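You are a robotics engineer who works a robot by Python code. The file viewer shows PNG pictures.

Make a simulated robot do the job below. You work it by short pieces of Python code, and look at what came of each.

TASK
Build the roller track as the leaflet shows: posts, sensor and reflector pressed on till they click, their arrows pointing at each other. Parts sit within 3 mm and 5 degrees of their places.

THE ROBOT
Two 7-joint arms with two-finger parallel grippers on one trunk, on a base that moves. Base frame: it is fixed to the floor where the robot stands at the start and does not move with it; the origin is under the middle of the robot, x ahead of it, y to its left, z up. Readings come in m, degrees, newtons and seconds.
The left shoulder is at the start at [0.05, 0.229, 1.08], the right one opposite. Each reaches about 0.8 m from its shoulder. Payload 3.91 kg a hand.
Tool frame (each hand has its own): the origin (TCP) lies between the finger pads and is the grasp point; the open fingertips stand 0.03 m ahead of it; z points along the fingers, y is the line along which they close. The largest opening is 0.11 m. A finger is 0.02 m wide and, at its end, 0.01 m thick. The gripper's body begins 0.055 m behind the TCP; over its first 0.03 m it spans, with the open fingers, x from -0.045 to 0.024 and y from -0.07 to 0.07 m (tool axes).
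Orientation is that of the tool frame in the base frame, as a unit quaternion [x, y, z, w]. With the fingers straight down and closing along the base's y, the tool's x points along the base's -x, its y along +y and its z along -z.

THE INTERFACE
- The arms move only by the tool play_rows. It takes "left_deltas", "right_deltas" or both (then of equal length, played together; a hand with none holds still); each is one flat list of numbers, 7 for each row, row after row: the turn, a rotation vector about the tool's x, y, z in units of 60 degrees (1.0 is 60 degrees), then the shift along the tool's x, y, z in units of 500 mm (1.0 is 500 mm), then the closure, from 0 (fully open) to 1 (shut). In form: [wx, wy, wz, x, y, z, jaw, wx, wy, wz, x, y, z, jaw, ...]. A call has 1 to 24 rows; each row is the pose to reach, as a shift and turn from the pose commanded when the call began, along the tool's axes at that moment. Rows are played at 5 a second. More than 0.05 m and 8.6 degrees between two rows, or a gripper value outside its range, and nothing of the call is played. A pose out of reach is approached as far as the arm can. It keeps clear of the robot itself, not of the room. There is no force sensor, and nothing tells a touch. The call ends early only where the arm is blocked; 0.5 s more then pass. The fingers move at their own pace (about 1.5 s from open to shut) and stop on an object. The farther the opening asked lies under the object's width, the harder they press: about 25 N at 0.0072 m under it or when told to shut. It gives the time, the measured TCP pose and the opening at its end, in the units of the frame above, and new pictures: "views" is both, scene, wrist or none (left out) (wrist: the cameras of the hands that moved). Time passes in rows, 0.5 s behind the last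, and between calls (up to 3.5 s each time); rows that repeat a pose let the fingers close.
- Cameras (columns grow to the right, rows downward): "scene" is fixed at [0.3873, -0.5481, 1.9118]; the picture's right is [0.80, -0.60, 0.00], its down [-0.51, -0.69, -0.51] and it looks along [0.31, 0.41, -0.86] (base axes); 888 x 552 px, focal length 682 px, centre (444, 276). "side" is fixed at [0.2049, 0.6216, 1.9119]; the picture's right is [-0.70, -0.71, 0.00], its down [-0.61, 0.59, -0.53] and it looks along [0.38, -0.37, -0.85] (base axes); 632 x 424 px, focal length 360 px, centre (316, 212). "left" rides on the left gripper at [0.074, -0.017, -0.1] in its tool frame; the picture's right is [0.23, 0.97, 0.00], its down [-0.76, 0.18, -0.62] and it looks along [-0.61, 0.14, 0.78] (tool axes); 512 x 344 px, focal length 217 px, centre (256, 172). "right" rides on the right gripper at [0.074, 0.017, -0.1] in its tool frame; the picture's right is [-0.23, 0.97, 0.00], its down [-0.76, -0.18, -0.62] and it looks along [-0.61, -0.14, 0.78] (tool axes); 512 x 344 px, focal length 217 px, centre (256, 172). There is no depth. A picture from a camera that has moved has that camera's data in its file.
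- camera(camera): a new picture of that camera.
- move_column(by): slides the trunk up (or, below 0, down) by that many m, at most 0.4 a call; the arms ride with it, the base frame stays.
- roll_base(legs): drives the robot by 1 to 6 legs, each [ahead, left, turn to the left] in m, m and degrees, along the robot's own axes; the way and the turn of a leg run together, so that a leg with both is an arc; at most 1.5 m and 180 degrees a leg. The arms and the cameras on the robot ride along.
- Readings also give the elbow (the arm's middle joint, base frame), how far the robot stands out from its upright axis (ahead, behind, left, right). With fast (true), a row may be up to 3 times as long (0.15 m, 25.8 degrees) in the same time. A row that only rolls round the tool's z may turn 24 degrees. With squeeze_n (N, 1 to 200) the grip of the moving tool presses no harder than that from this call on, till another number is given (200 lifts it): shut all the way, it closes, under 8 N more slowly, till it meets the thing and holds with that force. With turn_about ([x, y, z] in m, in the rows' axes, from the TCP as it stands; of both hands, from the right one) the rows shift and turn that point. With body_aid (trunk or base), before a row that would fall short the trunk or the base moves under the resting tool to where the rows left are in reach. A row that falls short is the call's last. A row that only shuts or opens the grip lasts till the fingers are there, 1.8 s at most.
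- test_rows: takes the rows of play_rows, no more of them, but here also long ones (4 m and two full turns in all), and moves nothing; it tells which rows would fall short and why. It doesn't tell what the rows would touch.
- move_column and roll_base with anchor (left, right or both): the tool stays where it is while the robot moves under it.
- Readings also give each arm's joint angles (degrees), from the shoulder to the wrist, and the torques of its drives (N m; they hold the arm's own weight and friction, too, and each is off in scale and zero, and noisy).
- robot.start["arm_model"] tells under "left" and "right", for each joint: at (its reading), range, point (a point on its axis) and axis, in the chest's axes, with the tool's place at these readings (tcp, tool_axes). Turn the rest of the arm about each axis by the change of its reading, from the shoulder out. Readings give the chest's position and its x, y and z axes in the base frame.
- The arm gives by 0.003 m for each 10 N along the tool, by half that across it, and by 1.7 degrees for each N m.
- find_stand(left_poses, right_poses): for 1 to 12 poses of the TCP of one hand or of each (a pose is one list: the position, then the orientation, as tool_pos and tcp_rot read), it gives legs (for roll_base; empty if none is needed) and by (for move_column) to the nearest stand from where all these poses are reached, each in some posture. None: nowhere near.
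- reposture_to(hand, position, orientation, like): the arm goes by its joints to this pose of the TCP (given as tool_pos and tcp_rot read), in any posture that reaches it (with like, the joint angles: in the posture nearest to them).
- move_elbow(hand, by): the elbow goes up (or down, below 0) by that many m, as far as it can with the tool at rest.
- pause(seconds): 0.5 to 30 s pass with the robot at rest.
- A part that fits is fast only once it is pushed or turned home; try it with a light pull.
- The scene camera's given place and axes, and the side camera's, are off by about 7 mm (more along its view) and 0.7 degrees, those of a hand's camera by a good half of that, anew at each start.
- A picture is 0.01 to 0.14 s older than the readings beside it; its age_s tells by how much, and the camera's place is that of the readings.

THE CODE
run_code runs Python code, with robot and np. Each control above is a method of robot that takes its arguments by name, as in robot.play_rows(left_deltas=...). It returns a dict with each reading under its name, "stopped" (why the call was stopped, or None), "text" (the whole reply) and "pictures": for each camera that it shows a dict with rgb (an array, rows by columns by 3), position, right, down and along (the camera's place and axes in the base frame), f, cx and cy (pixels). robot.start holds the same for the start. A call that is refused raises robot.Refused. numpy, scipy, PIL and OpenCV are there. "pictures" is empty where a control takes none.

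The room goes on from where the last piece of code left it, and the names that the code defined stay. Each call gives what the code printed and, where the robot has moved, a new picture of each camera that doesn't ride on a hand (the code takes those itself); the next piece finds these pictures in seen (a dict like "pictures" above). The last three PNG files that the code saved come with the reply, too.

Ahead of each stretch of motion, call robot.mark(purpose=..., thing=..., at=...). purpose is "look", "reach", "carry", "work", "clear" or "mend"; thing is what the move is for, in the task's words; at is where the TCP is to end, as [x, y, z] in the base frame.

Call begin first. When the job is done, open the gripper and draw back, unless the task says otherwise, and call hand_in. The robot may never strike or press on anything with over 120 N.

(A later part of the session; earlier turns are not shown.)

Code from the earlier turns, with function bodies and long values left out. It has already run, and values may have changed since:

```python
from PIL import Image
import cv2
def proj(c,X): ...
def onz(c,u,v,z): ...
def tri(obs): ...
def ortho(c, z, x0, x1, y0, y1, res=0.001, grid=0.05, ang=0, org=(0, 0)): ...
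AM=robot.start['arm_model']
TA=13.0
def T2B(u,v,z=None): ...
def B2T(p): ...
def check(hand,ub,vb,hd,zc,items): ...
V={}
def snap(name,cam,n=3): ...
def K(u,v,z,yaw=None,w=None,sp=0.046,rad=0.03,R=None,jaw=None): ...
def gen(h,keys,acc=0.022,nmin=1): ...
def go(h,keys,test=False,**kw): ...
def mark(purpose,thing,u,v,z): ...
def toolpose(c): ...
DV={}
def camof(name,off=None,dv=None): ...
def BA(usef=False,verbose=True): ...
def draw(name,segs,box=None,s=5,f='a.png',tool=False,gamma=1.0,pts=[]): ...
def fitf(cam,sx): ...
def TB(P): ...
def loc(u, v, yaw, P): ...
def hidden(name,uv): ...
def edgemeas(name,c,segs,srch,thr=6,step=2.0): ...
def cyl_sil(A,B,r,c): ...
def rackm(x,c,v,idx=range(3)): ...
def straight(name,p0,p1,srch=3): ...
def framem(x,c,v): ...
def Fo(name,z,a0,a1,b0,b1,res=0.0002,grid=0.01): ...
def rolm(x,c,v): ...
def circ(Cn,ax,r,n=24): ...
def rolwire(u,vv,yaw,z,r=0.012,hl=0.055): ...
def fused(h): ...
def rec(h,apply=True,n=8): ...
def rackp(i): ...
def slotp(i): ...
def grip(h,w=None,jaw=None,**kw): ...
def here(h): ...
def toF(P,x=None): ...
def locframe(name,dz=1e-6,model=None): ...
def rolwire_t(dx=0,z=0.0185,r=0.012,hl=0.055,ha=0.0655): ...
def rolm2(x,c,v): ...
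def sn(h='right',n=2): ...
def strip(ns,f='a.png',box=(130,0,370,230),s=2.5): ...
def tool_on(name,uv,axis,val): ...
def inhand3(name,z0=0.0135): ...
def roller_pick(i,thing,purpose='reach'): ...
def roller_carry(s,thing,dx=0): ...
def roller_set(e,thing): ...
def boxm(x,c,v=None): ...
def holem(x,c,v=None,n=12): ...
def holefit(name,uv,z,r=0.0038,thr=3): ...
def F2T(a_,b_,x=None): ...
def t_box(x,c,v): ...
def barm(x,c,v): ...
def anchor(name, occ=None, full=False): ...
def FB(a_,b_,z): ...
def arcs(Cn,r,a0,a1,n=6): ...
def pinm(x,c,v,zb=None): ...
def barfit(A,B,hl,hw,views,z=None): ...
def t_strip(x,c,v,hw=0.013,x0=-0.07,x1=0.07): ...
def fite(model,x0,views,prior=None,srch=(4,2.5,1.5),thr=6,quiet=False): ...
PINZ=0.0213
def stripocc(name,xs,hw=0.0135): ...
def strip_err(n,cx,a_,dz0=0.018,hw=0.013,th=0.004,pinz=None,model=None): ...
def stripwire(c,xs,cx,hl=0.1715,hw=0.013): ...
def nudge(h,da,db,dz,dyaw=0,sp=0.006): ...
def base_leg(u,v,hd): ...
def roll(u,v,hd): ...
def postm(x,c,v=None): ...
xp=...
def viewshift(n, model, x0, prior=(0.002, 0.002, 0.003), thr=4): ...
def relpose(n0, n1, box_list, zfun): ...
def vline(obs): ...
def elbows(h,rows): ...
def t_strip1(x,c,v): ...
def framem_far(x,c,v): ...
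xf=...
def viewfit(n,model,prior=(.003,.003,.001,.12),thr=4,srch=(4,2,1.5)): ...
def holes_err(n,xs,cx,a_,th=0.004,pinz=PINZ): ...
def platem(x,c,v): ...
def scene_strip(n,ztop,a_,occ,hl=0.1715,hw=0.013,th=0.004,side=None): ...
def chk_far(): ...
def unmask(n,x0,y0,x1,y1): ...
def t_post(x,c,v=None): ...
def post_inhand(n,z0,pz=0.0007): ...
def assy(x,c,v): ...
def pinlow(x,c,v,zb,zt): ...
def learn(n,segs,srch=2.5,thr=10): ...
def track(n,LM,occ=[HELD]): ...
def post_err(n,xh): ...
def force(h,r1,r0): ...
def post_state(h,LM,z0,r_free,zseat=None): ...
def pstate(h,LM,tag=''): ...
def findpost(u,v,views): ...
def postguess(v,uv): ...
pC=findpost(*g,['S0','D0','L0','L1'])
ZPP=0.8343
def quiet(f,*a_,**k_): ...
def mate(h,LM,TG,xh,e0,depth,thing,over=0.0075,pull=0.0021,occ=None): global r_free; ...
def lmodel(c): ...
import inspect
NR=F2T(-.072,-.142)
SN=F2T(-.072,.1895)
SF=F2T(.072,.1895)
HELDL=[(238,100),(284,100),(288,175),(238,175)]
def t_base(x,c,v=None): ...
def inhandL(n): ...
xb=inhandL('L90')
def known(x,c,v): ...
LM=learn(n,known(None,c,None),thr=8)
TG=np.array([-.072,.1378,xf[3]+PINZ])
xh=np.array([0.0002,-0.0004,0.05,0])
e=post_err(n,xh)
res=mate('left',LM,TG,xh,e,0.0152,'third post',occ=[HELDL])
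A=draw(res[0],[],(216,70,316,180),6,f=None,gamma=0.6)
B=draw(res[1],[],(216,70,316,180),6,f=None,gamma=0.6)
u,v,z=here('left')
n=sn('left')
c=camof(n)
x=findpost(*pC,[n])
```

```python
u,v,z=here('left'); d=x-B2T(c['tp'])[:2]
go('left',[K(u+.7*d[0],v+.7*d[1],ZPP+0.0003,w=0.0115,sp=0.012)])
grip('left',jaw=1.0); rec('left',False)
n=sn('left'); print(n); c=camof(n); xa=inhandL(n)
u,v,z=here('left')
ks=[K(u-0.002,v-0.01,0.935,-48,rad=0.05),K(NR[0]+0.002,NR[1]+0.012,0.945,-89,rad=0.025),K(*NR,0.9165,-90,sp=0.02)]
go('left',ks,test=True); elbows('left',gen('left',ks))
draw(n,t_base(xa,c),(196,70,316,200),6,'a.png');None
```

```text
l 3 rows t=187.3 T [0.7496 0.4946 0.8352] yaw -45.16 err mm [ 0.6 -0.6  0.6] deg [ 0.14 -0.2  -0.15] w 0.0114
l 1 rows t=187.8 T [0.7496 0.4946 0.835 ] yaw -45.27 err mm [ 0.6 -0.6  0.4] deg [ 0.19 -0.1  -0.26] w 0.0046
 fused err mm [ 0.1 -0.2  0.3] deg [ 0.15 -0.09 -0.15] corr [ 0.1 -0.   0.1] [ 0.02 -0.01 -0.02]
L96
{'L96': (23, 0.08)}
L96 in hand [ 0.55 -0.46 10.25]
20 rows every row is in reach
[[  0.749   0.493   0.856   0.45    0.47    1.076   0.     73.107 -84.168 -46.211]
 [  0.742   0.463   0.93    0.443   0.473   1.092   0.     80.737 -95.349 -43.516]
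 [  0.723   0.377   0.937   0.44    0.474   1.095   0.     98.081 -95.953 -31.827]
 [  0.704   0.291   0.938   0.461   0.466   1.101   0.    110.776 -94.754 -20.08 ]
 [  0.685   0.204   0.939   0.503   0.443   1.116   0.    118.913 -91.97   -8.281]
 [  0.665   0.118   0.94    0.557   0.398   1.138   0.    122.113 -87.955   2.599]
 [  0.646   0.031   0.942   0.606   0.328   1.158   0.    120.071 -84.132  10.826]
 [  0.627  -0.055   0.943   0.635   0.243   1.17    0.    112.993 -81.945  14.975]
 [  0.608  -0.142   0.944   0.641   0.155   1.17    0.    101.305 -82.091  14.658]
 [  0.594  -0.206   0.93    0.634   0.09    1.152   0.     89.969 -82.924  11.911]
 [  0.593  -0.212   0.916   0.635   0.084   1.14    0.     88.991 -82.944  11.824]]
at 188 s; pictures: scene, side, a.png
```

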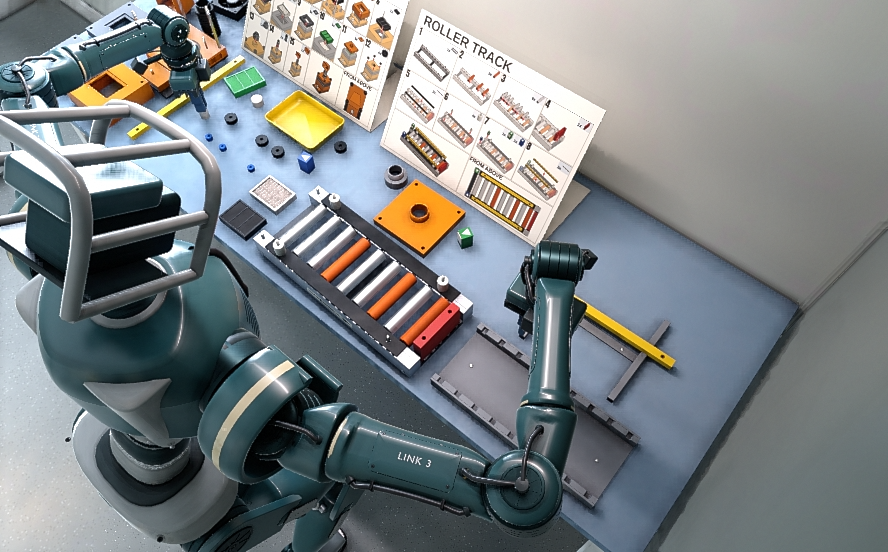

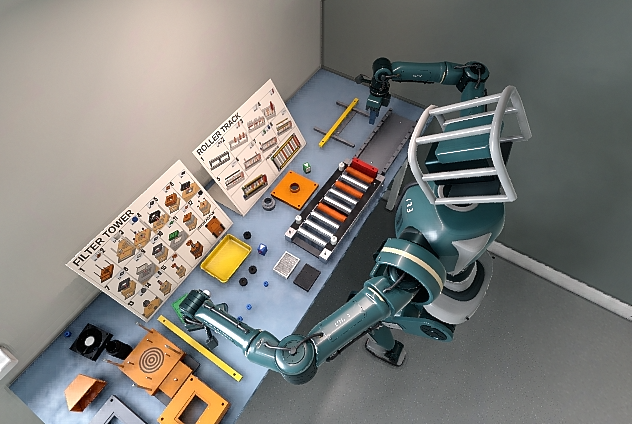

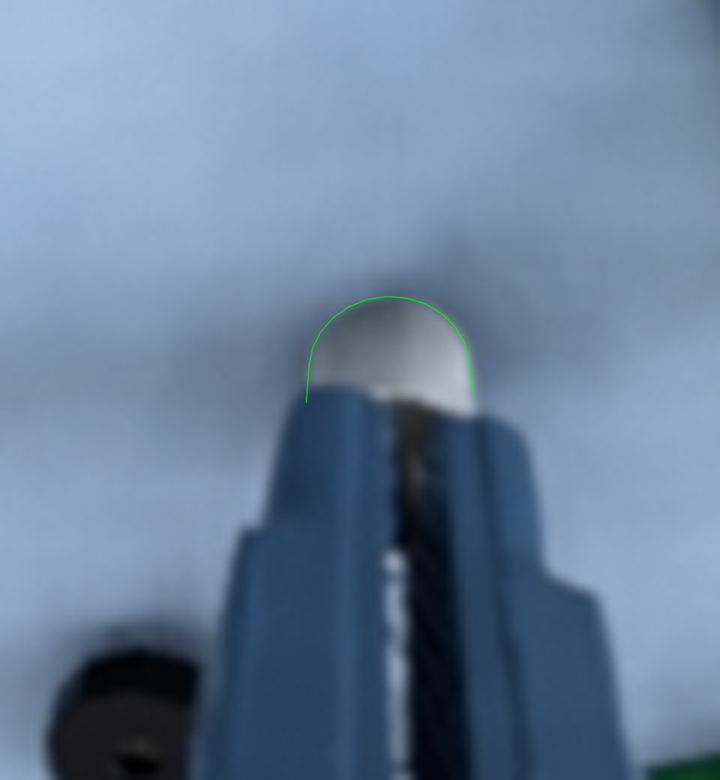

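```python
zb4=B2T(c['tp'])[2]-0.7842; print(zb4)
mark('carry','fourth post',*NR,0.884)
ks[-1]=K(*NR,0.917,-90,sp=0.02)
go('left',ks)
rec('left'); n=sn('left'); print(n); c=camof(n)
V[n]['occ']=[HELDL]
def known(x,c,v):
    o=list(lmodel(c))
    for ab in[(.072,.138),(.072,-.142),(-.072,.138)]: o+=postm([*F2T(*ab),0.834,*xp[3:]],c)
    return np.array(o)
viewfit(n,known,prior=(.003,.003,.002,.2),thr=6); c=camof(n)
xb=inhandL(n)
draw(n,list(known(None,c,None))+pinlow([-.072,-.142],c,None,xf[3]+.0045,xf[3]+.012)+t_base(xb,c),(0,0,512,344),2.5,'l.png')
A=draw(n,pinlow([-.072,-.142],c,None,xf[3]+.0045,xf[3]+.012)+t_base(xb,c),(236,90,286,145),14,f=None,gamma=0.5)
B=draw(n,[],(236,90,286,145),14,f=None,gamma=0.5)
Image.fromarray(np.hstack([A,B])).save('a.png')
print(toF(c['tp']+c['tR']@[xb[0],xb[1],0.0498]))
```

```text
0.050748208688322416
l 20 rows t=192.2 T [ 0.5942 -0.211   0.9146] yaw -90.25 err mm [ 1.4  0.7 -2.4] deg [-0.12  0.34 -0.25] w 0.0048
 fused err mm [ 1.1  0.2 -2.1] deg [-0.12  0.3  -0.17] corr [ 0.1  0.  -0.6] [ 0.05  0.02 -0.01]
L97
{'L97': (365, 0.25)}
L97 view error [-2.9  0.9  1.9] 0.19
{'L97': (29, 0.07)}
L97 in hand [ 1.08 -0.52 10.44]
[-0.0688 -0.1416  0.8632]
at 192 s; pictures: scene, side, l.png, a.png
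```

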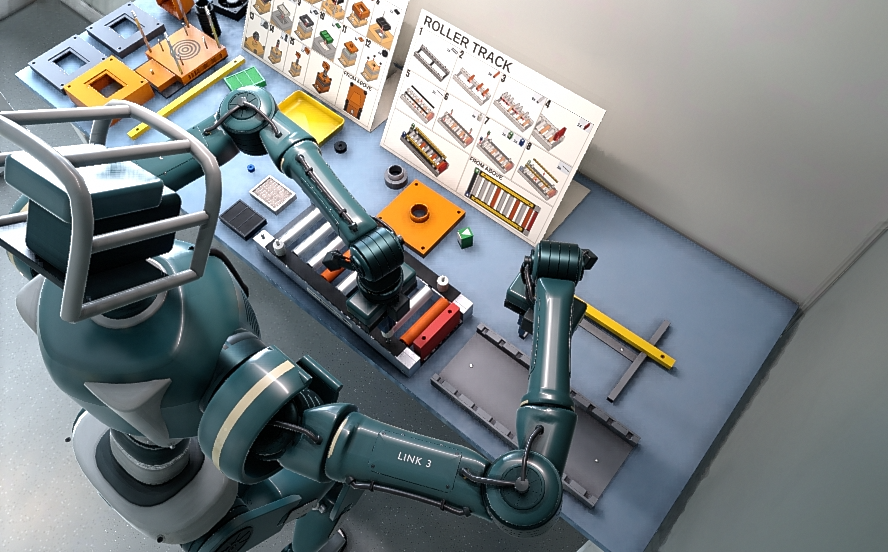

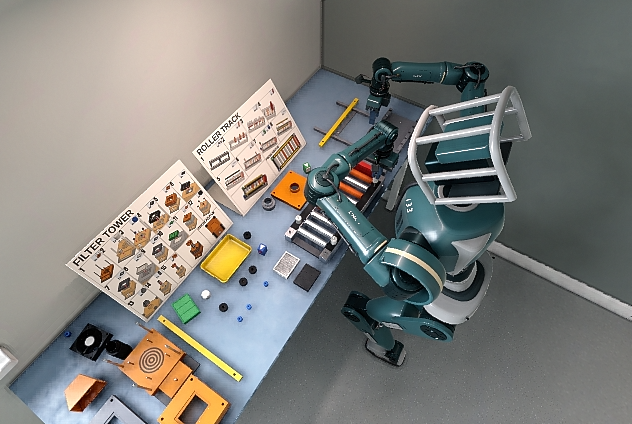

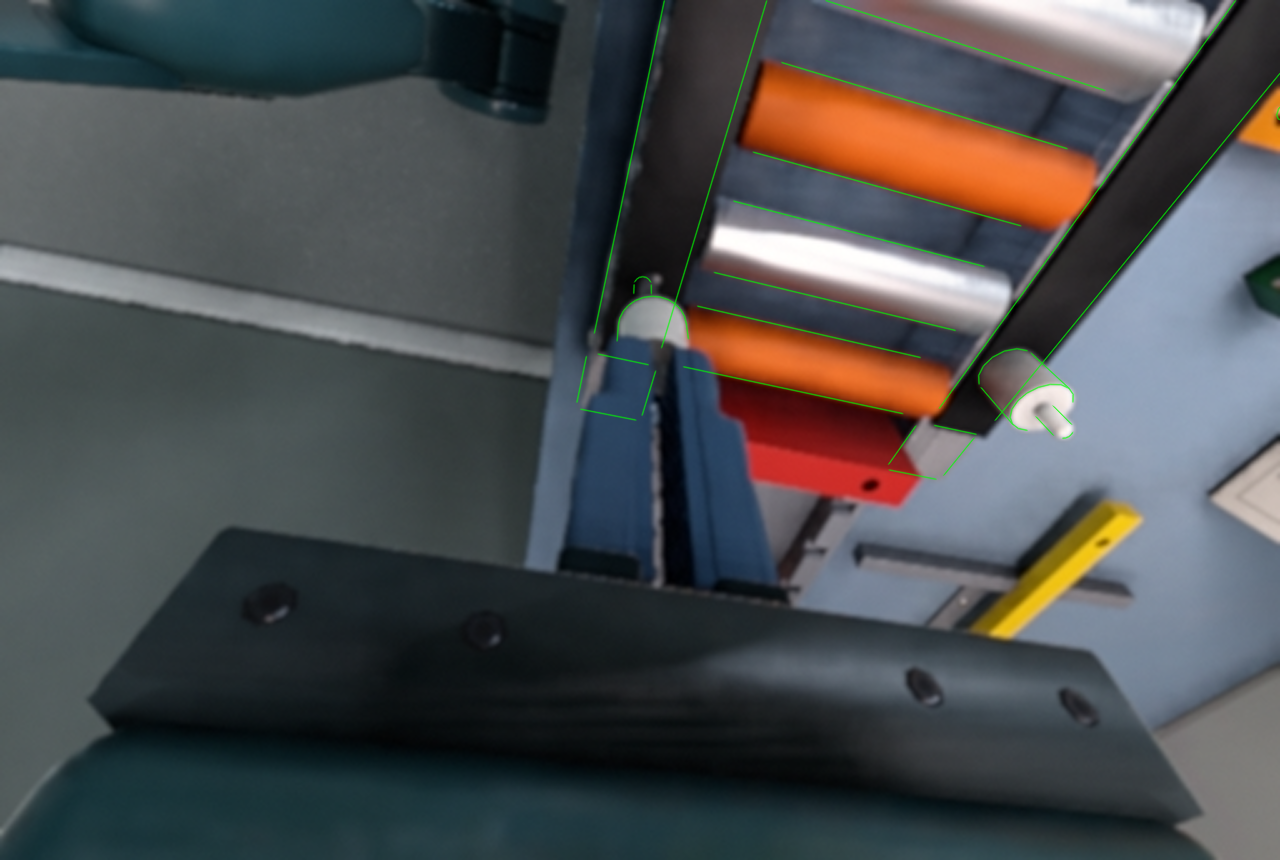

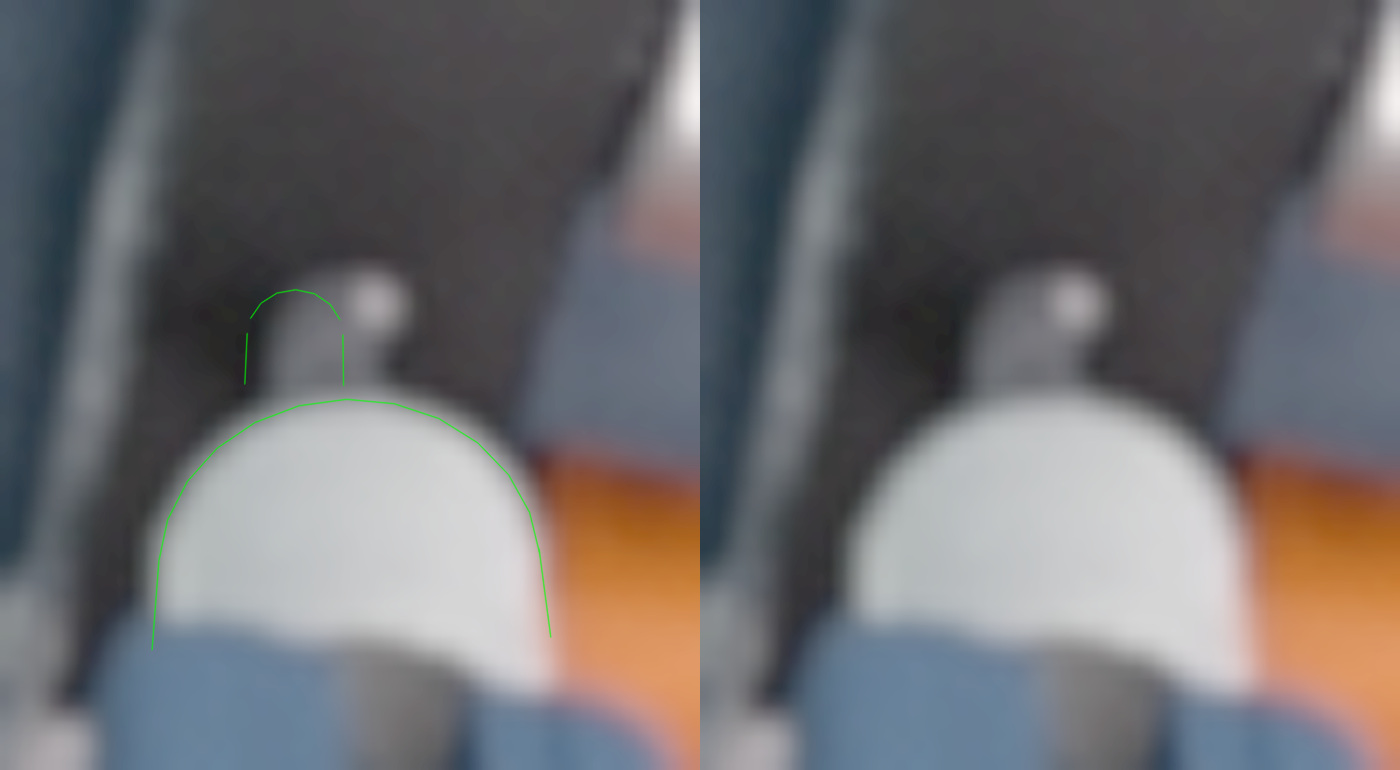

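```python
DV[n]=np.zeros(6); c=camof(n); print(B2T(c['tp']))
oc=V[n].pop('occ'); V[n]['occ']=[[(238,117),(284,117),(288,175),(238,175)]]
xq=fite(lambda x,c,v:pinlow(x,c,v,xf[3]+.0045,xf[3]+.011),[-.072,-.142],[n],prior=[.002,.002],srch=(2.5,2,1.5),thr=3); print(xq)
print('FR post',toF(T2B(*fite(lambda x,c,v_:postm([x[0],x[1],0.834,*xp[3:]],c),F2T(.072,-.142),[n],prior=[.003,.003]),0.83)))
V[n]['occ']=oc
A=draw(n,pinlow([-.072,-.142],c,None,xf[3]+.0045,xf[3]+.012)+t_base(xb,c),(236,90,286,145),14,f=None,gamma=0.5)
B=draw(n,pinlow(xq,c,None,xf[3]+.0045,xf[3]+.012),(236,90,286,145),14,f=None,gamma=0.5)
Image.fromarray(np.hstack([A,B])).save('a.png')
draw(n,list(known(None,c,None)),(220,0,500,220),4.5,'l.png',gamma=0.6)
print(toF(c['tp']+c['tR']@[xb[0]-0.0004,xb[1],0.0507]))
```

```text
[ 0.5938 -0.2114  0.9149]
{'L97': (16, 0.39)}
[-0.0718 -0.1401]
{'L97': (65, 0.19)}
FR post [ 0.071  -0.1414  0.83  ]
[-0.0717 -0.1412  0.8642]
at 192 s; pictures: a.png, l.png
```

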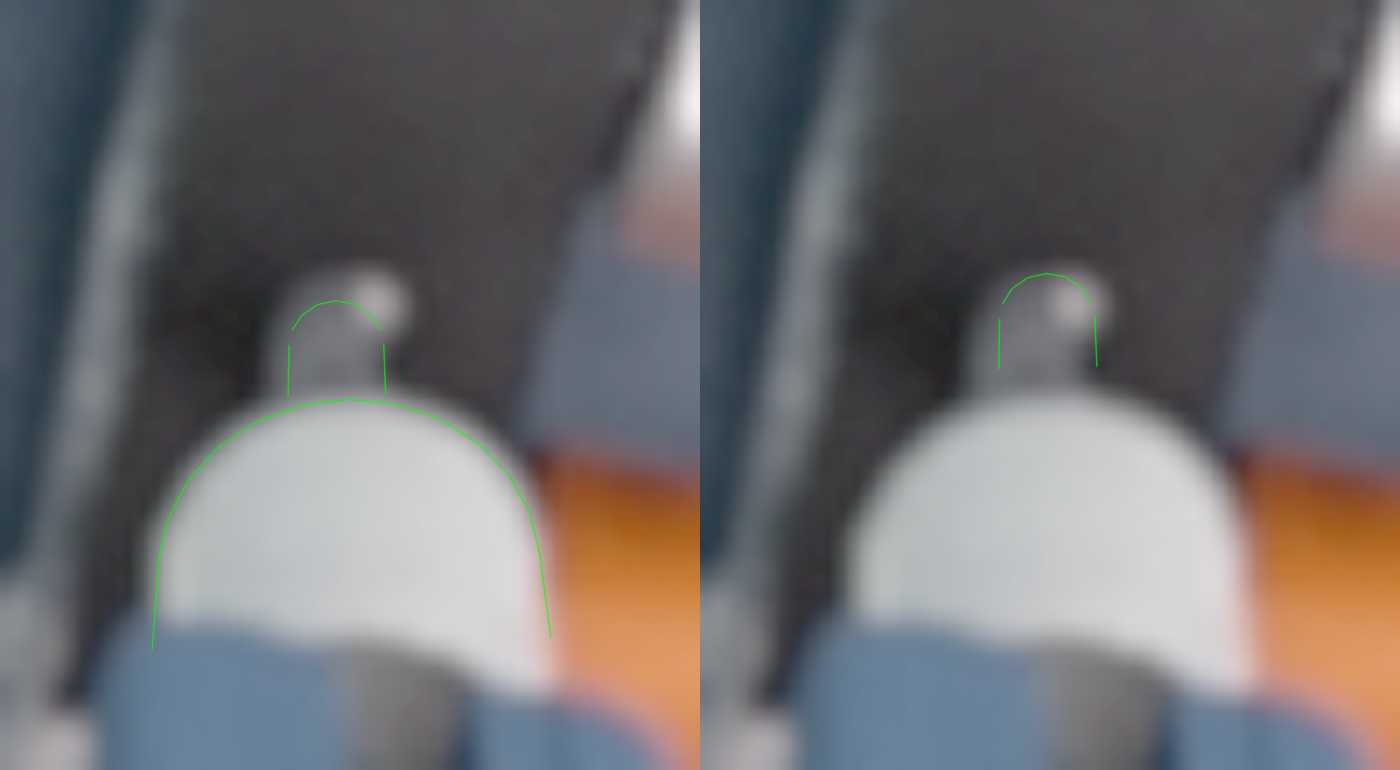

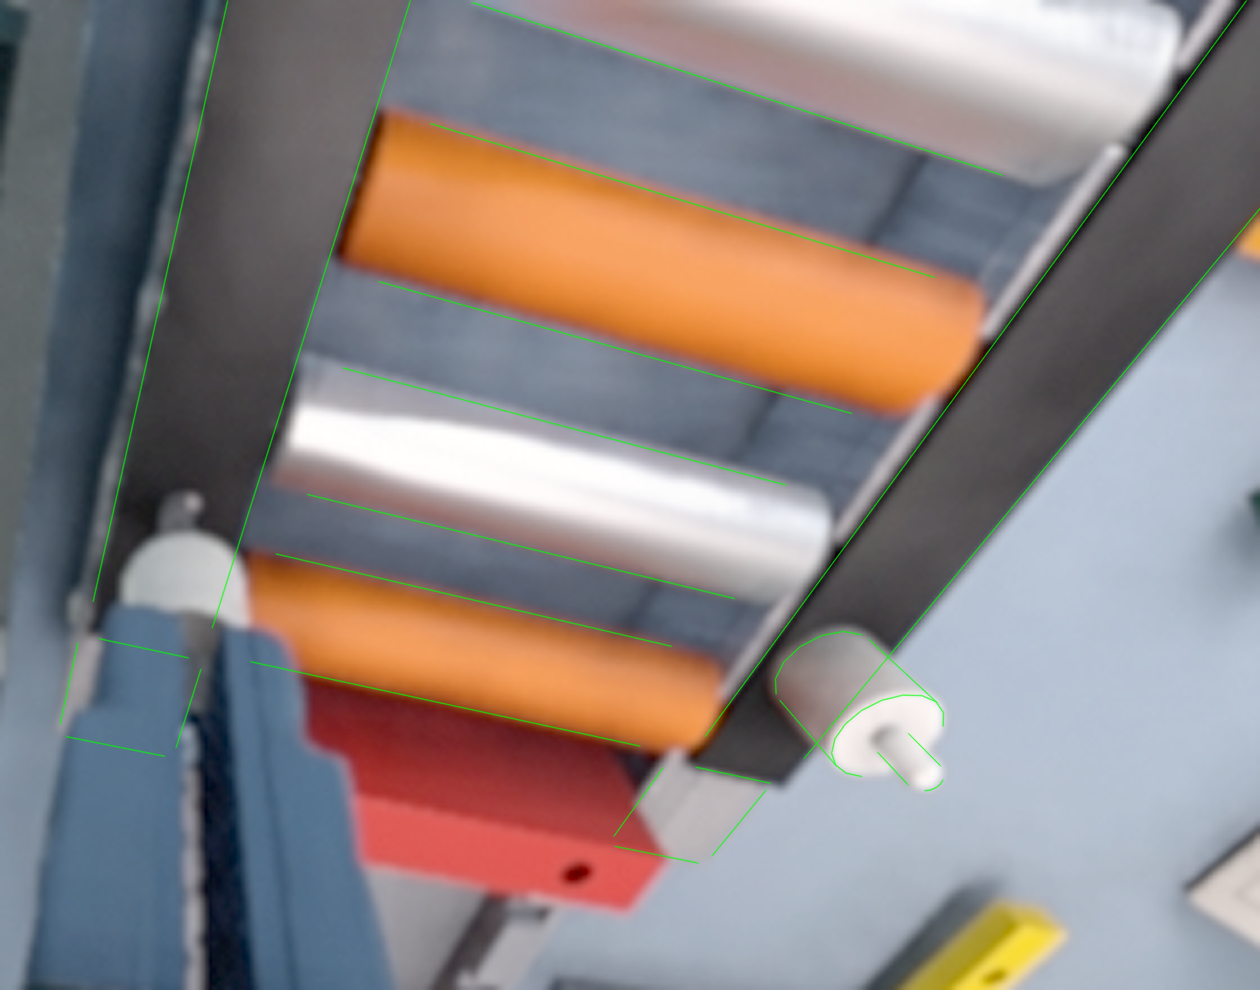

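```python
LM=learn(n,known(None,c,None),thr=8); print(len(LM))
TG=np.array([-.0728,-.1413,xf[3]+PINZ]); xh=np.array([0.0005,-0.0005,0.0507,0]); e=post_err(n,xh)
res=mate('left',LM,TG,xh,e,0.0158,'fourth post',occ=[HELDL])
A=draw(res[0],[],(216,70,316,180),6,f=None,gamma=0.6);B=draw(res[1],[],(216,70,316,180),6,f=None,gamma=0.6)
Image.fromarray(np.hstack([A,B])).save('a.png'); print(B2T(camof(res[0])['tp']),B2T(camof(res[1])['tp']),B2T(camof('L93')['tp']))
```

```text
367
post base - pin tip mm [ 1.1 -0.  15.3]
tip L98 base-tip mm [-0.8  0.7  3.3] z over cmd -0.6 F [0. 0. 0.]
on L99 base-tip mm [ 0.2 -0.7 -5.1] z over cmd 0.2 F [0.5 1.  1.1]
press L100 base-tip mm [  0.1  -0.8 -16.2] z over cmd 6.9 F [ 0.4  2.5 16.7]
pull L101 base-tip mm [ -0.   -0.8 -16.3] z over cmd -2.4 F [ 0.5 -1.3 -8.3]
rose by mm -0.1, arm bent by 2.2
[ 0.5925 -0.2121  0.8834] [ 0.5925 -0.2122  0.8833] [0.5971 0.0679 0.8834]
at 196 s; pictures: scene, side, a.png
```

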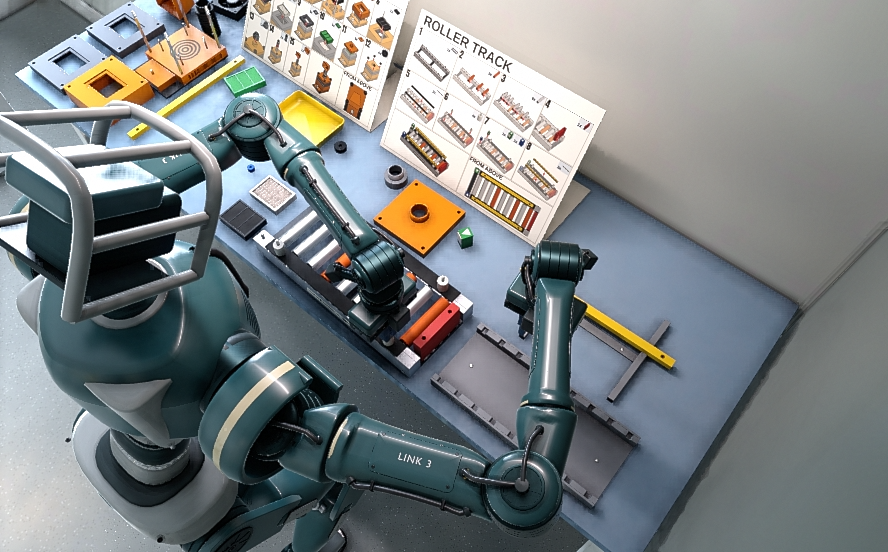

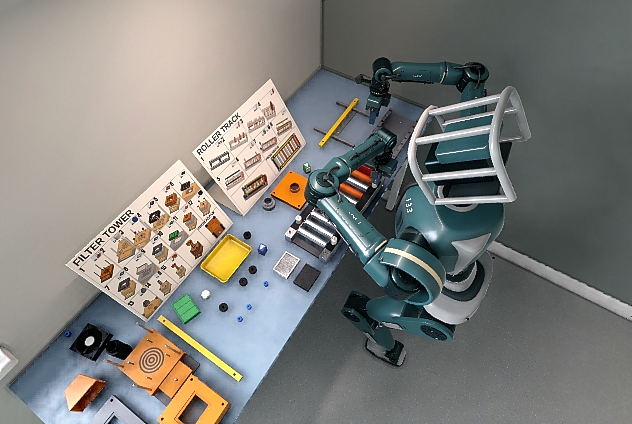

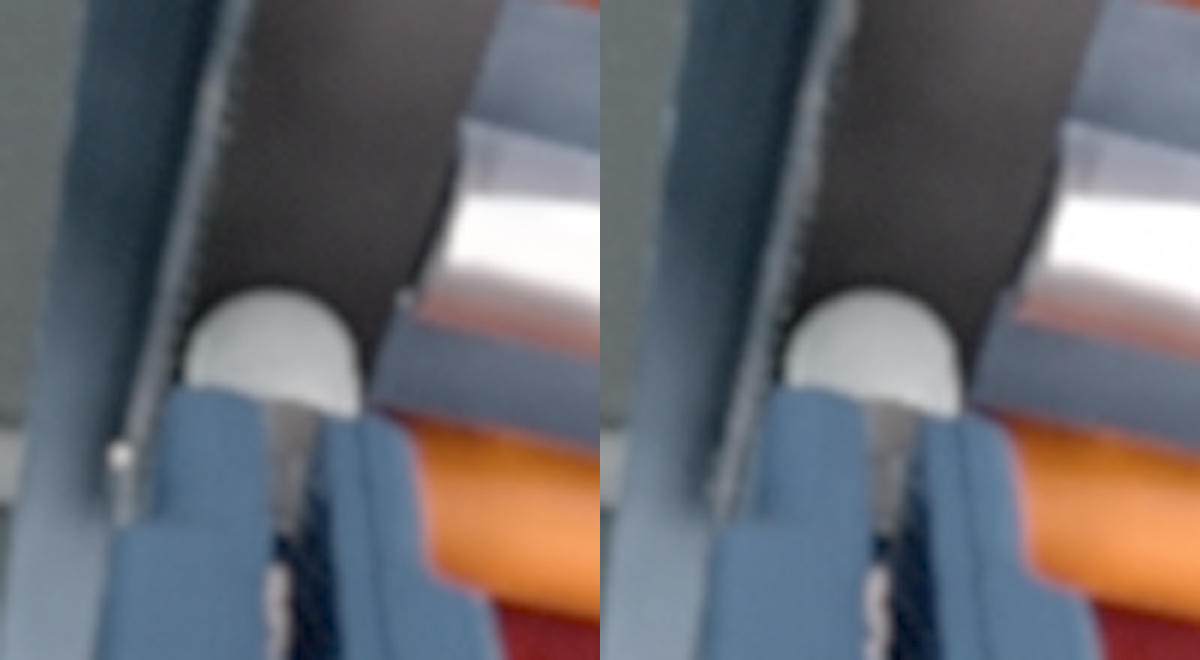

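```python
def views_of(u,v,z,half=0.03,size=220,maxn=24):
    out=[]
    for k in V:
        c=camof(k); P=T2B(u,v,z); d=(P-c['position'])@c['along']
        if d<0.03: continue
        q=proj(c,P)
        H_,W_=c['rgb'].shape[:2]
        if not(8<q[0]<W_-8 and 8<q[1]<H_-8): continue
        oc=V[k].pop('occ',None); hd=hidden(k,q[None])[0]
        if oc is not None: V[k]['occ']=oc
        if hd: continue
        out.append((c['f']/d,k,q))
    out.sort(key=lambda t:-t[0]); ims=[]; seenp=[]
    for s,k,q in out:
        p=camof(k)['position']
        if any(np.linalg.norm(p-p2)<0.02 for p2 in seenp): continue
        seenp.append(p); r=half*s; M=np.array([[size/(2*r),0,size/2-(q[0]-.5)*size/(2*r)],[0,size/(2*r),size/2-(q[1]-.5)*size/(2*r)]])
        im=cv2.warpAffine(V[k]['rgb'],M,(size,size),flags=cv2.INTER_CUBIC); cv2.putText(im,k+' %.2f'%(s/1000),(3,14),0,0.5,(255,255,0),1); ims.append(im)
        if len(ims)>=maxn: break
    while len(ims)%6: ims.append(np.zeros_like(ims[0]))
    return np.vstack([np.hstack(ims[i:i+6]) for i in range(0,len(ims),6)])
Image.fromarray(views_of(0.79,0.205,0.80,maxn=18)).save('a.png')
Image.fromarray(views_of(0.86,-0.165,0.80,maxn=24)).save('b.png')
```

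```text
at 196 s; pictures: a.png, b.png
```

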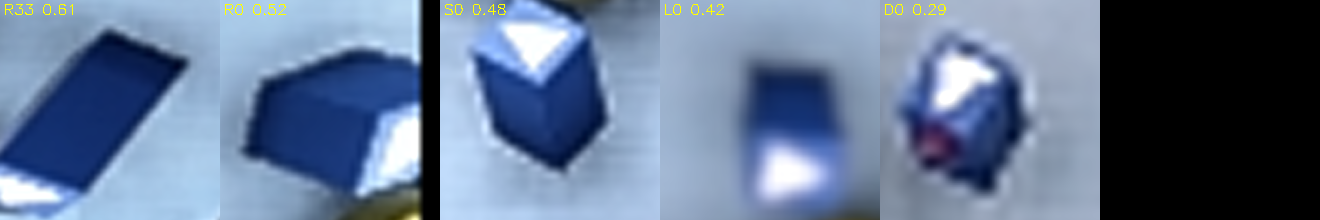

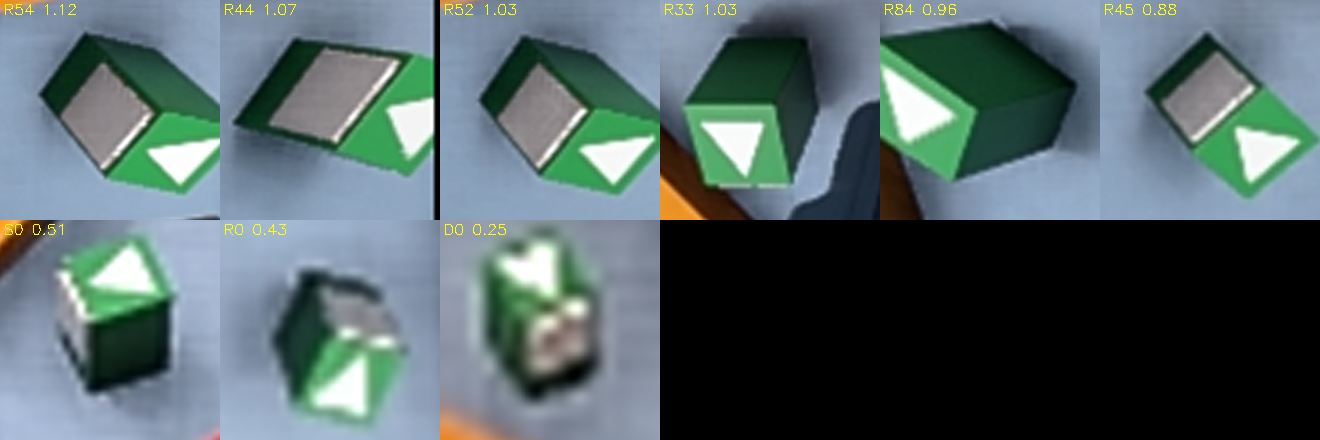

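```python
def boxedges(Pw,c,skipfront=False):
    # Pw: 8 corners index (i,j,k) i:-/+ along arrow, j:-/+ across, k: bottom/top
    P=np.array(Pw).reshape(2,2,2,3); ctr=P.mean((0,1,2)); vis={}
    for ax in range(3):
        for s in(0,1):
            fc=np.take(P,s,ax).mean((0,1)); vis[ax,s]=(fc-ctr)@(c['position']-fc)>0
    o=[];fl=[]
    for ax in range(3):
        a1,a2=[k for k in range(3) if k!=ax]
        for s1 in(0,1):
            for s2 in(0,1):
                ix=[0,0,0]; ix[a1]=s1; ix[a2]=s2; A=P[tuple(ix)]; ix[ax]=1; B=P[tuple(ix)]
                ok=vis[a1,s1] or vis[a2,s2]
                if skipfront and vis[0,1] and a1==0 and s1==1 and not(a2==2 and s2==0): ok=False
                o.append([A+(B-A)*.1,A+(B-A)*.9] if ok else [A,A])
    return o
def blk(x,c,v=None,z0=0.7842,sf=False):
    u,vv,yw,L,W,H=x[:6]
    return boxedges(loc(u,vv,yw,[[i*L/2,j*W/2,z0+k*H] for i in(-1,1) for j in(-1,1) for k in(0,1)]),c,sf)
# first guesses by triangulating the tops
def tp(k,u,v,z,px,half=0.03,size=220):
    c=camof(k); P=T2B(u,v,z); s=c['f']/((P-c['position'])@c['along']); return proj(c,P)+(np.array(px)-size/2)*2*half*s/size
G=lambda k,px:(camof(k),*tp(k,0.86,-0.165,0.80,px))
print('refl arrow tip',B2T(tri([G('R33',(86,178)),G('R45',(133,126)),G('R52',(140,150)),G('S0',(88,62))])[0]))
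Bq=lambda k,px:(camof(k),*tp(k,0.79,0.205,0.80,px))
t=tri([Bq('S0',(92,38)),Bq('L0',(127,175)),Bq('D0',(82,75))])[0]; print('sensor top',B2T(t))
for k,pxs in [('S0',[(30,45),(102,88),(145,35)]),('L0',[(95,135),(178,135),(95,215),(185,212)])]:
    print(k,[B2T(onz(camof(k),*tp(k,0.79,0.205,0.80,p),t[2])).round(4) for p in pxs])
for k,pxs in [('R33',[(25,104),(115,104),(133,183),(45,185),(86,178)])]:
    print(k,[B2T(onz(camof(k),*tp(k,0.86,-0.165,0.80,p),0.816)).round(4) for p in pxs])
```

```text
refl arrow tip [ 0.8551 -0.1602  0.823 ]
sensor top [0.7927 0.2087 0.8248]
S0 [array([0.7799, 0.2194, 0.8248]), array([0.7821, 0.1938, 0.8248]), array([0.8024, 0.1985, 0.8248])]
L0 [array([0.7826, 0.197 , 0.8248]), array([0.7777, 0.2179, 0.8248]), array([0.8078, 0.2042, 0.8248]), array([0.8013, 0.2274, 0.8248])]
R33 [array([ 0.8766, -0.1568,  0.816 ]), array([ 0.8663, -0.1766,  0.816 ]), array([ 0.845 , -0.1656,  0.816 ]), array([ 0.8554, -0.1443,  0.816 ]), array([ 0.8521, -0.1555,  0.816 ])]
at 196 s; pictures: none, as the robot has not moved
```

```python
gv=['R54','R44','R52','R33','R84','R45','S0','R0']
xG=fite(lambda x,c,v:blk(x,c,sf=True),[0.8615,-0.165,153,0.022,0.022,0.039],gv,prior=[.004,.004,8,.003,.003,.005],srch=(5,3,2,1.5),thr=4); print(xG)
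bv=['R33','R0','S0','L0','D0','S13','D13']
xS=fite(lambda x,c,v:blk(x,c),[0.7915,0.209,103,0.024,0.022,0.040],bv,prior=[.004,.004,8,.003,.003,.005],srch=(4,3,2,1.5),thr=4); print(xS)
def ovs(vs,x,z=0.805,half=0.04,size=300):
    ims=[]
    for k in vs:
        c=camof(k); P=T2B(x[0],x[1],z); s=c['f']/((P-c['position'])@c['along']); q=proj(c,P); r=half*s; m=size/(2*r)
        M=np.array([[m,0,size/2-(q[0]-.5)*m-.5],[0,m,size/2-(q[1]-.5)*m-.5]]); im=cv2.warpAffine(V[k]['rgb'],M,(size,size),flags=cv2.INTER_CUBIC)
        for sg in blk(x,c,z0=x[6] if len(x)>6 else 0.7842):
            uv=(proj(c,np.array(sg))-q)*m+size/2-.5; cv2.polylines(im,[np.round(uv*16).astype(np.int32)],False,(255,0,255),1,cv2.LINE_AA,4)
        cv2.putText(im,k,(3,14),0,0.5,(255,255,0),1); ims.append(im)
    while len(ims)%4: ims.append(np.zeros_like(ims[0]))
    return np.vstack([np.hstack(ims[i:i+4]) for i in range(0,len(ims),4)])
Image.fromarray(ovs(gv,xG)).save('a.png'); Image.fromarray(ovs(bv,xS)).save('b.png')
```

```text
{'R54': (63, 0.85), 'R44': (41, 0.7), 'R52': (54, 0.25), 'R33': (62, 0.34), 'R84': (90, 0.22), 'R45': (31, 0.13), 'S0': (16, 0.09), 'R0': (16, 0.16)}
[  0.8631  -0.1641 151.5538   0.0235   0.0217   0.038 ]
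{'R33': (52, 0.29), 'R0': (28, 0.15), 'S0': (29, 0.09), 'L0': (20, 0.63), 'D0': (15, 0.27), 'S13': (29, 0.09), 'D13': (15, 0.28)}
[ 0.793   0.2109 99.647   0.0227  0.0217  0.0377]
at 196 s; pictures: a.png, b.png
```

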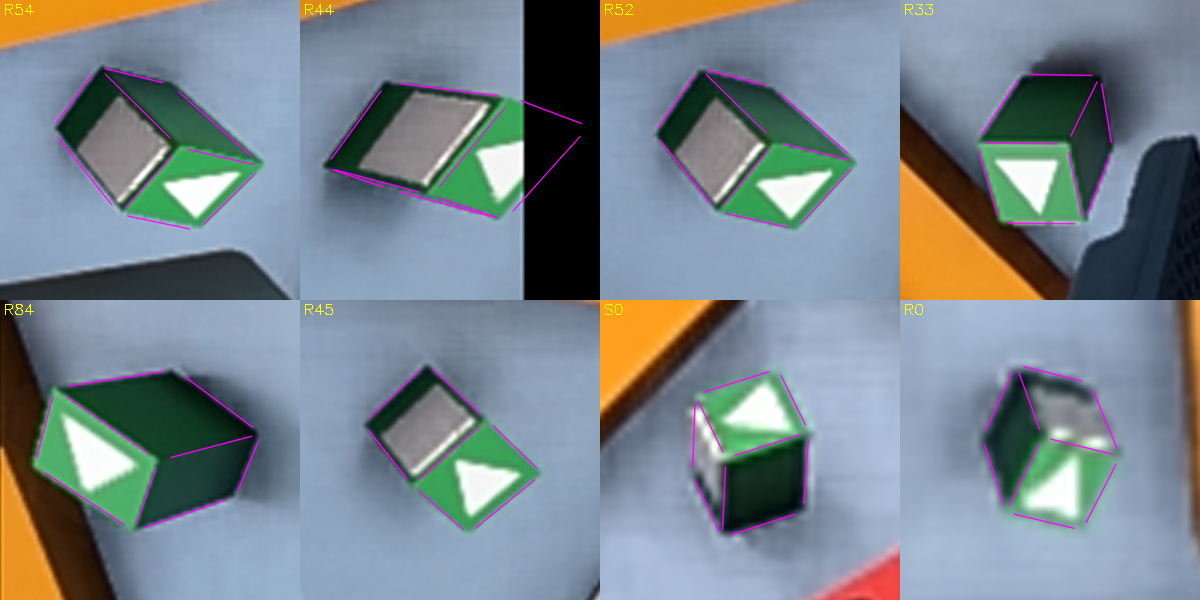

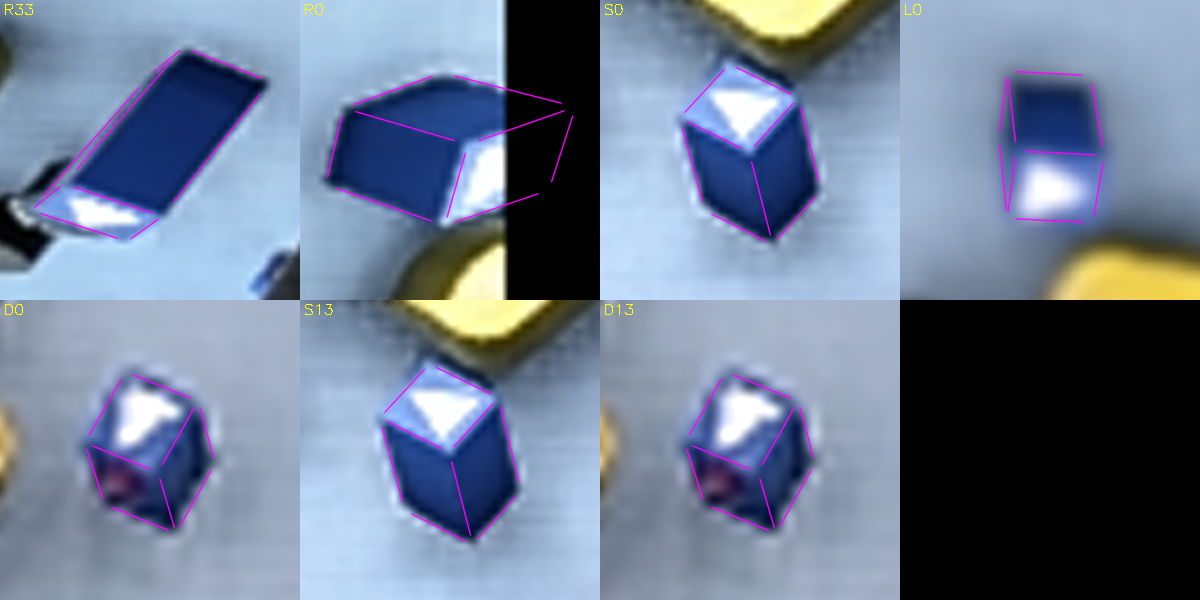

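```python
check('left',0.296,-0.053,0,1.083,[('G',*xG[:2],0.832,-28.5),('SF',*SF,0.875,-1),('SF',*SF,0.875,-181),('S',*xS[:2],0.832,-80),('SN',*SN,0.875,-181),('y2',0.761,0.566,0.815,0),('y2',0.761,0.566,0.815,-180),('near',0.595,-0.072,0.89,-91)])
check('right',0.296,-0.053,0,1.083,[('G',*xG[:2],0.832,-28.5),('G',*xG[:2],0.832,-208.5),('SF',*SF,0.875,-1),('SF',*SF,0.91,-181),('SF',*SF,0.875,-181),('y1',0.8866,-0.4515,0.828,-88),('far',0.739,-0.074,0.89,-91)])
print(AM['left']['range'],AM['right']['range'])
def To(name,z,u0,u1,v0,v1,res=0.0005,grid=0.02): return ortho(camof(name),z,u0,u1,v0,v1,res,grid,ang=TA)
Image.fromarray(np.hstack([To('S13',0.80,0.72,0.92,0.1,0.32,0.0004),To('D13',0.80,0.72,0.92,0.1,0.32,0.0004)])).save('a.png')
im=V['S13']['rgb'][125:245,440:580]; Image.fromarray(cv2.resize(im,None,fx=8,fy=8,interpolation=cv2.INTER_CUBIC)).save('b.png')
```

```text
G            [ 83. -23. -90.  20.  85. -83.  15.] err 0.0077 elbow [0.62 0.04 1.05]
SF           [ 92.  43. -95. 106.  90. -86.  61.] err 0.0000 elbow [0.59 0.37 1.09]
SF           [  92.   43.  -95.  106.   90.  -86. -119.] err 0.0000 elbow [0.59 0.37 1.09]
S            [ 84.  49. -93.  92.  86. -83. -37.] err 0.0000 elbow [0.56 0.4  1.06]
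SN           [ 92.  54. -96. 137.  87. -86. -97.] err 0.0000 elbow [0.54 0.41 1.09]
y2           [ 77.  66. -85.  47.  91. -81. -19.] err 0.0000 elbow [0.49 0.45 1.05]
y2           [ 100.   72. -120.   70.   90.  -68. -172.] err 0.0258 elbow [0.46 0.47 1.09]
near         [ 97.  12. -97. 117.  94. -82.  14.] err 0.0000 elbow [0.65 0.22 1.12]
G            [  88.   19.  -98.   66.  -88.   81. -105.] err 0.0000 elbow [ 0.64 -0.37  1.07]
G            [ 88.  19. -99.  66. -88.  81.  75.] err 0.0000 elbow [ 0.64 -0.37  1.07]
SF           [  91.  -19.  -96.   54.  -85.   85. -107.] err 0.0000 elbow [ 0.63 -0.16  1.09]
SF           [ 97. -19. -97.  54. -79.  87.  73.] err 0.0000 elbow [ 0.63 -0.16  1.11]
SF           [ 92. -19. -97.  54. -84.  85.  73.] err 0.0000 elbow [ 0.63 -0.16  1.09]
y1           [ 85.  42. -95.  50. -87.  82. -84.] err 0.0000 elbow [ 0.59 -0.47  1.06]
far          [ 97.  18. -99.  94. -84.  83. -13.] err 0.0000 elbow [ 0.65 -0.36  1.12]
[[-66.0, 170.0], [-23.0, 147.0], [-147.0, 147.0], [2.0, 144.0], [-164.0, 164.0], [-115.0, 115.0], [-172.0, 172.0]] [[-66.0, 170.0], [-23.0, 147.0], [-147.0, 147.0], [2.0, 144.0], [-164.0, 164.0], [-115.0, 115.0], [-172.0, 172.0]]
at 196 s; pictures: a.png, b.png
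```

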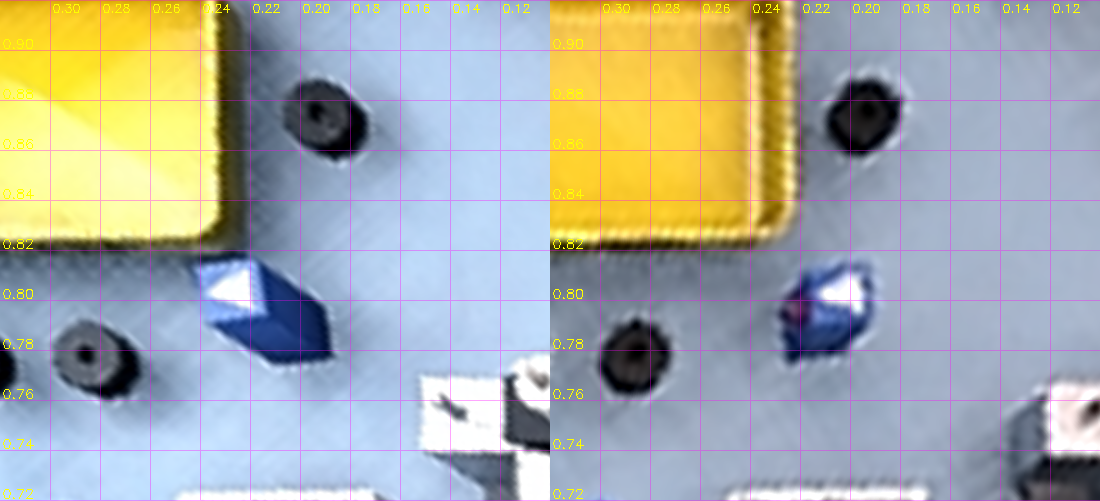

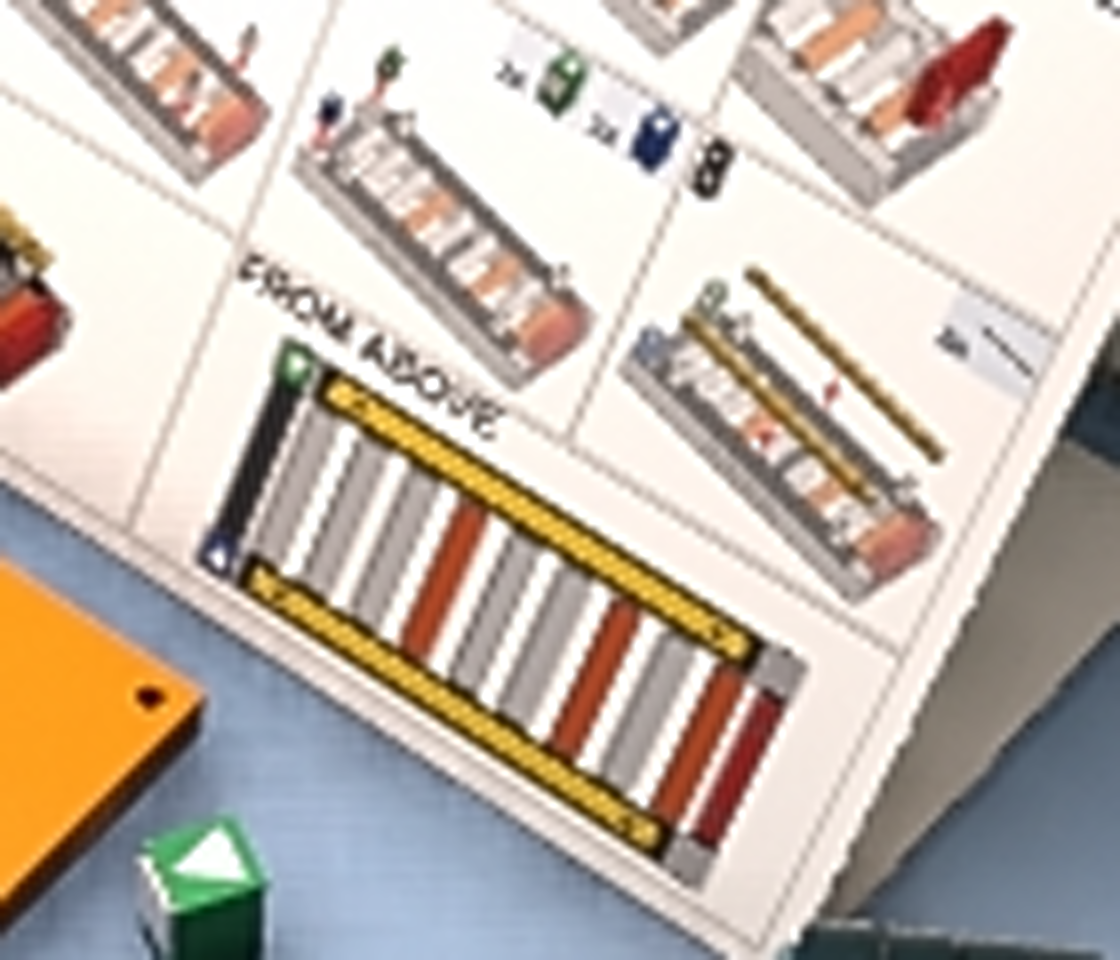

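```python
cS,cD=camof('S13'),camof('D13')
for nm,a_,b_ in [('top right',(605.5,110),(270.5,79)),('top left',(421,9),(192.5,151)),('bottom right',(533,247),(305.5,145)),('bottom left',(380,145),(243,215))]:
    t=tri([(cS,*a_),(cD,*b_)]); print(nm,B2T(t[0]),t[1:])
# the parked right hand's camera housing
p,R=fused('right'); R=R.as_matrix()
W=lambda P:p+R@np.array(P)
segs=[]
for x0,x1,y0,y1,z0,z1 in [(0.055,0.105,-0.01,0.045,-0.14,-0.085)]:
    segs+=boxedges([W([x,y,z]) for x in(x0,x1) for y in(y0,y1) for z in(z0,z1)],cD)
A=draw('D13',segs,(340,45,420,125),8,f=None); B=draw('S13',segs,(490,220,620,350),640/130,f=None)
Image.fromarray(np.hstack([A,B[:640]])).save('a.png')
```

```text
top right [ 1.0928 -0.2789  1.049 ] ([[-0.2, 0.3], [-0.1, -0.1]],)
top left [1.0841 0.1371 1.0534] ([[0.5, -1.0], [0.5, 0.5]],)
bottom right [ 0.9422 -0.2731  0.789 ] ([[0.2, -0.3], [0.1, 0.1]],)
bottom left [0.9397 0.1358 0.7929] ([[0.8, -1.1], [0.6, 0.6]],)
at 196 s; pictures: a.png
```

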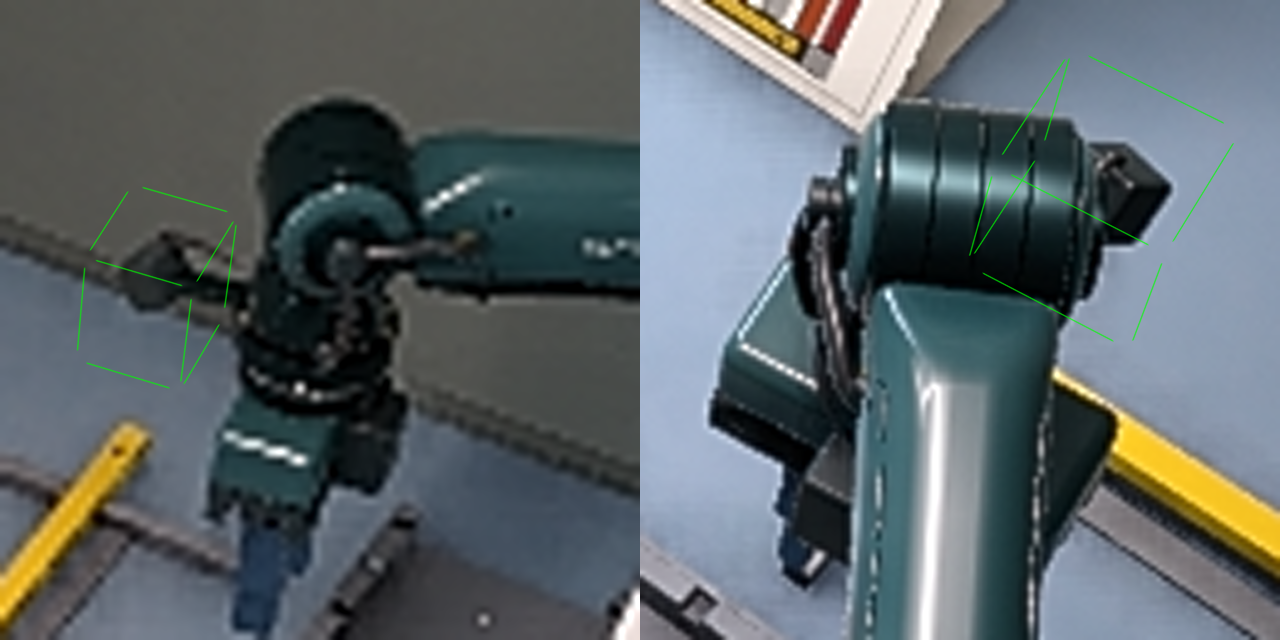

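```python
u,v,z=here('left')
mark('clear','fourth post',u,v,0.92)
grip('left',w=0.016)
ZB=0.830
mark('reach','sensor',*xS[:2],ZB)
go('left',[K(u,v,0.925,rad=0.015,sp=0.03),K(xS[0]-0.004,xS[1]-0.008,0.92,xS[2]-180,w=0.032,rad=0.03),K(*xS[:2],0.857,sp=0.025)])
n=sn('left'); print(n); rec('left')
c=camof(n)
x=fite(lambda x,c,v:blk(x,c),xS,[n],prior=[.003,.003,3,.0003,.0003,.0003],srch=(4,3,2),thr=4); print(x,(x[:2]-B2T(c['tp'])[:2])*1000,B2T(c['tp']))
draw(n,blk(x,c),(196,70,326,200),6,'a.png')
Image.fromarray(cv2.resize(V[n]['rgb'],None,fx=2,fy=2,interpolation=cv2.INTER_CUBIC)).save('l.png')
```

```text
l 1 rows t=196.5 T [ 0.5921 -0.2115  0.8866] yaw -90.18 err mm [-0.2  0.6  0.9] deg [-0.12  0.07 -0.17] w 0.0157
l 14 rows t=199.8 T [0.7928 0.211  0.8591] yaw -80.41 err mm [-0.2  0.1  2.1] deg [-0.08  0.08 -0.06] w 0.0318
L102
 fused err mm [-0.6  0.2  1.2] deg [-0.13  0.07 -0.07] corr [-0.1 -0.   0. ] [-0.02  0.   -0.01]
{'L102': (69, 0.19)}
[ 0.7931  0.2119 97.7978  0.0228  0.0217  0.0376] [0.7934 0.851 ] [0.7924 0.211  0.8582]
at 200 s; pictures: scene, side, a.png, l.png
```

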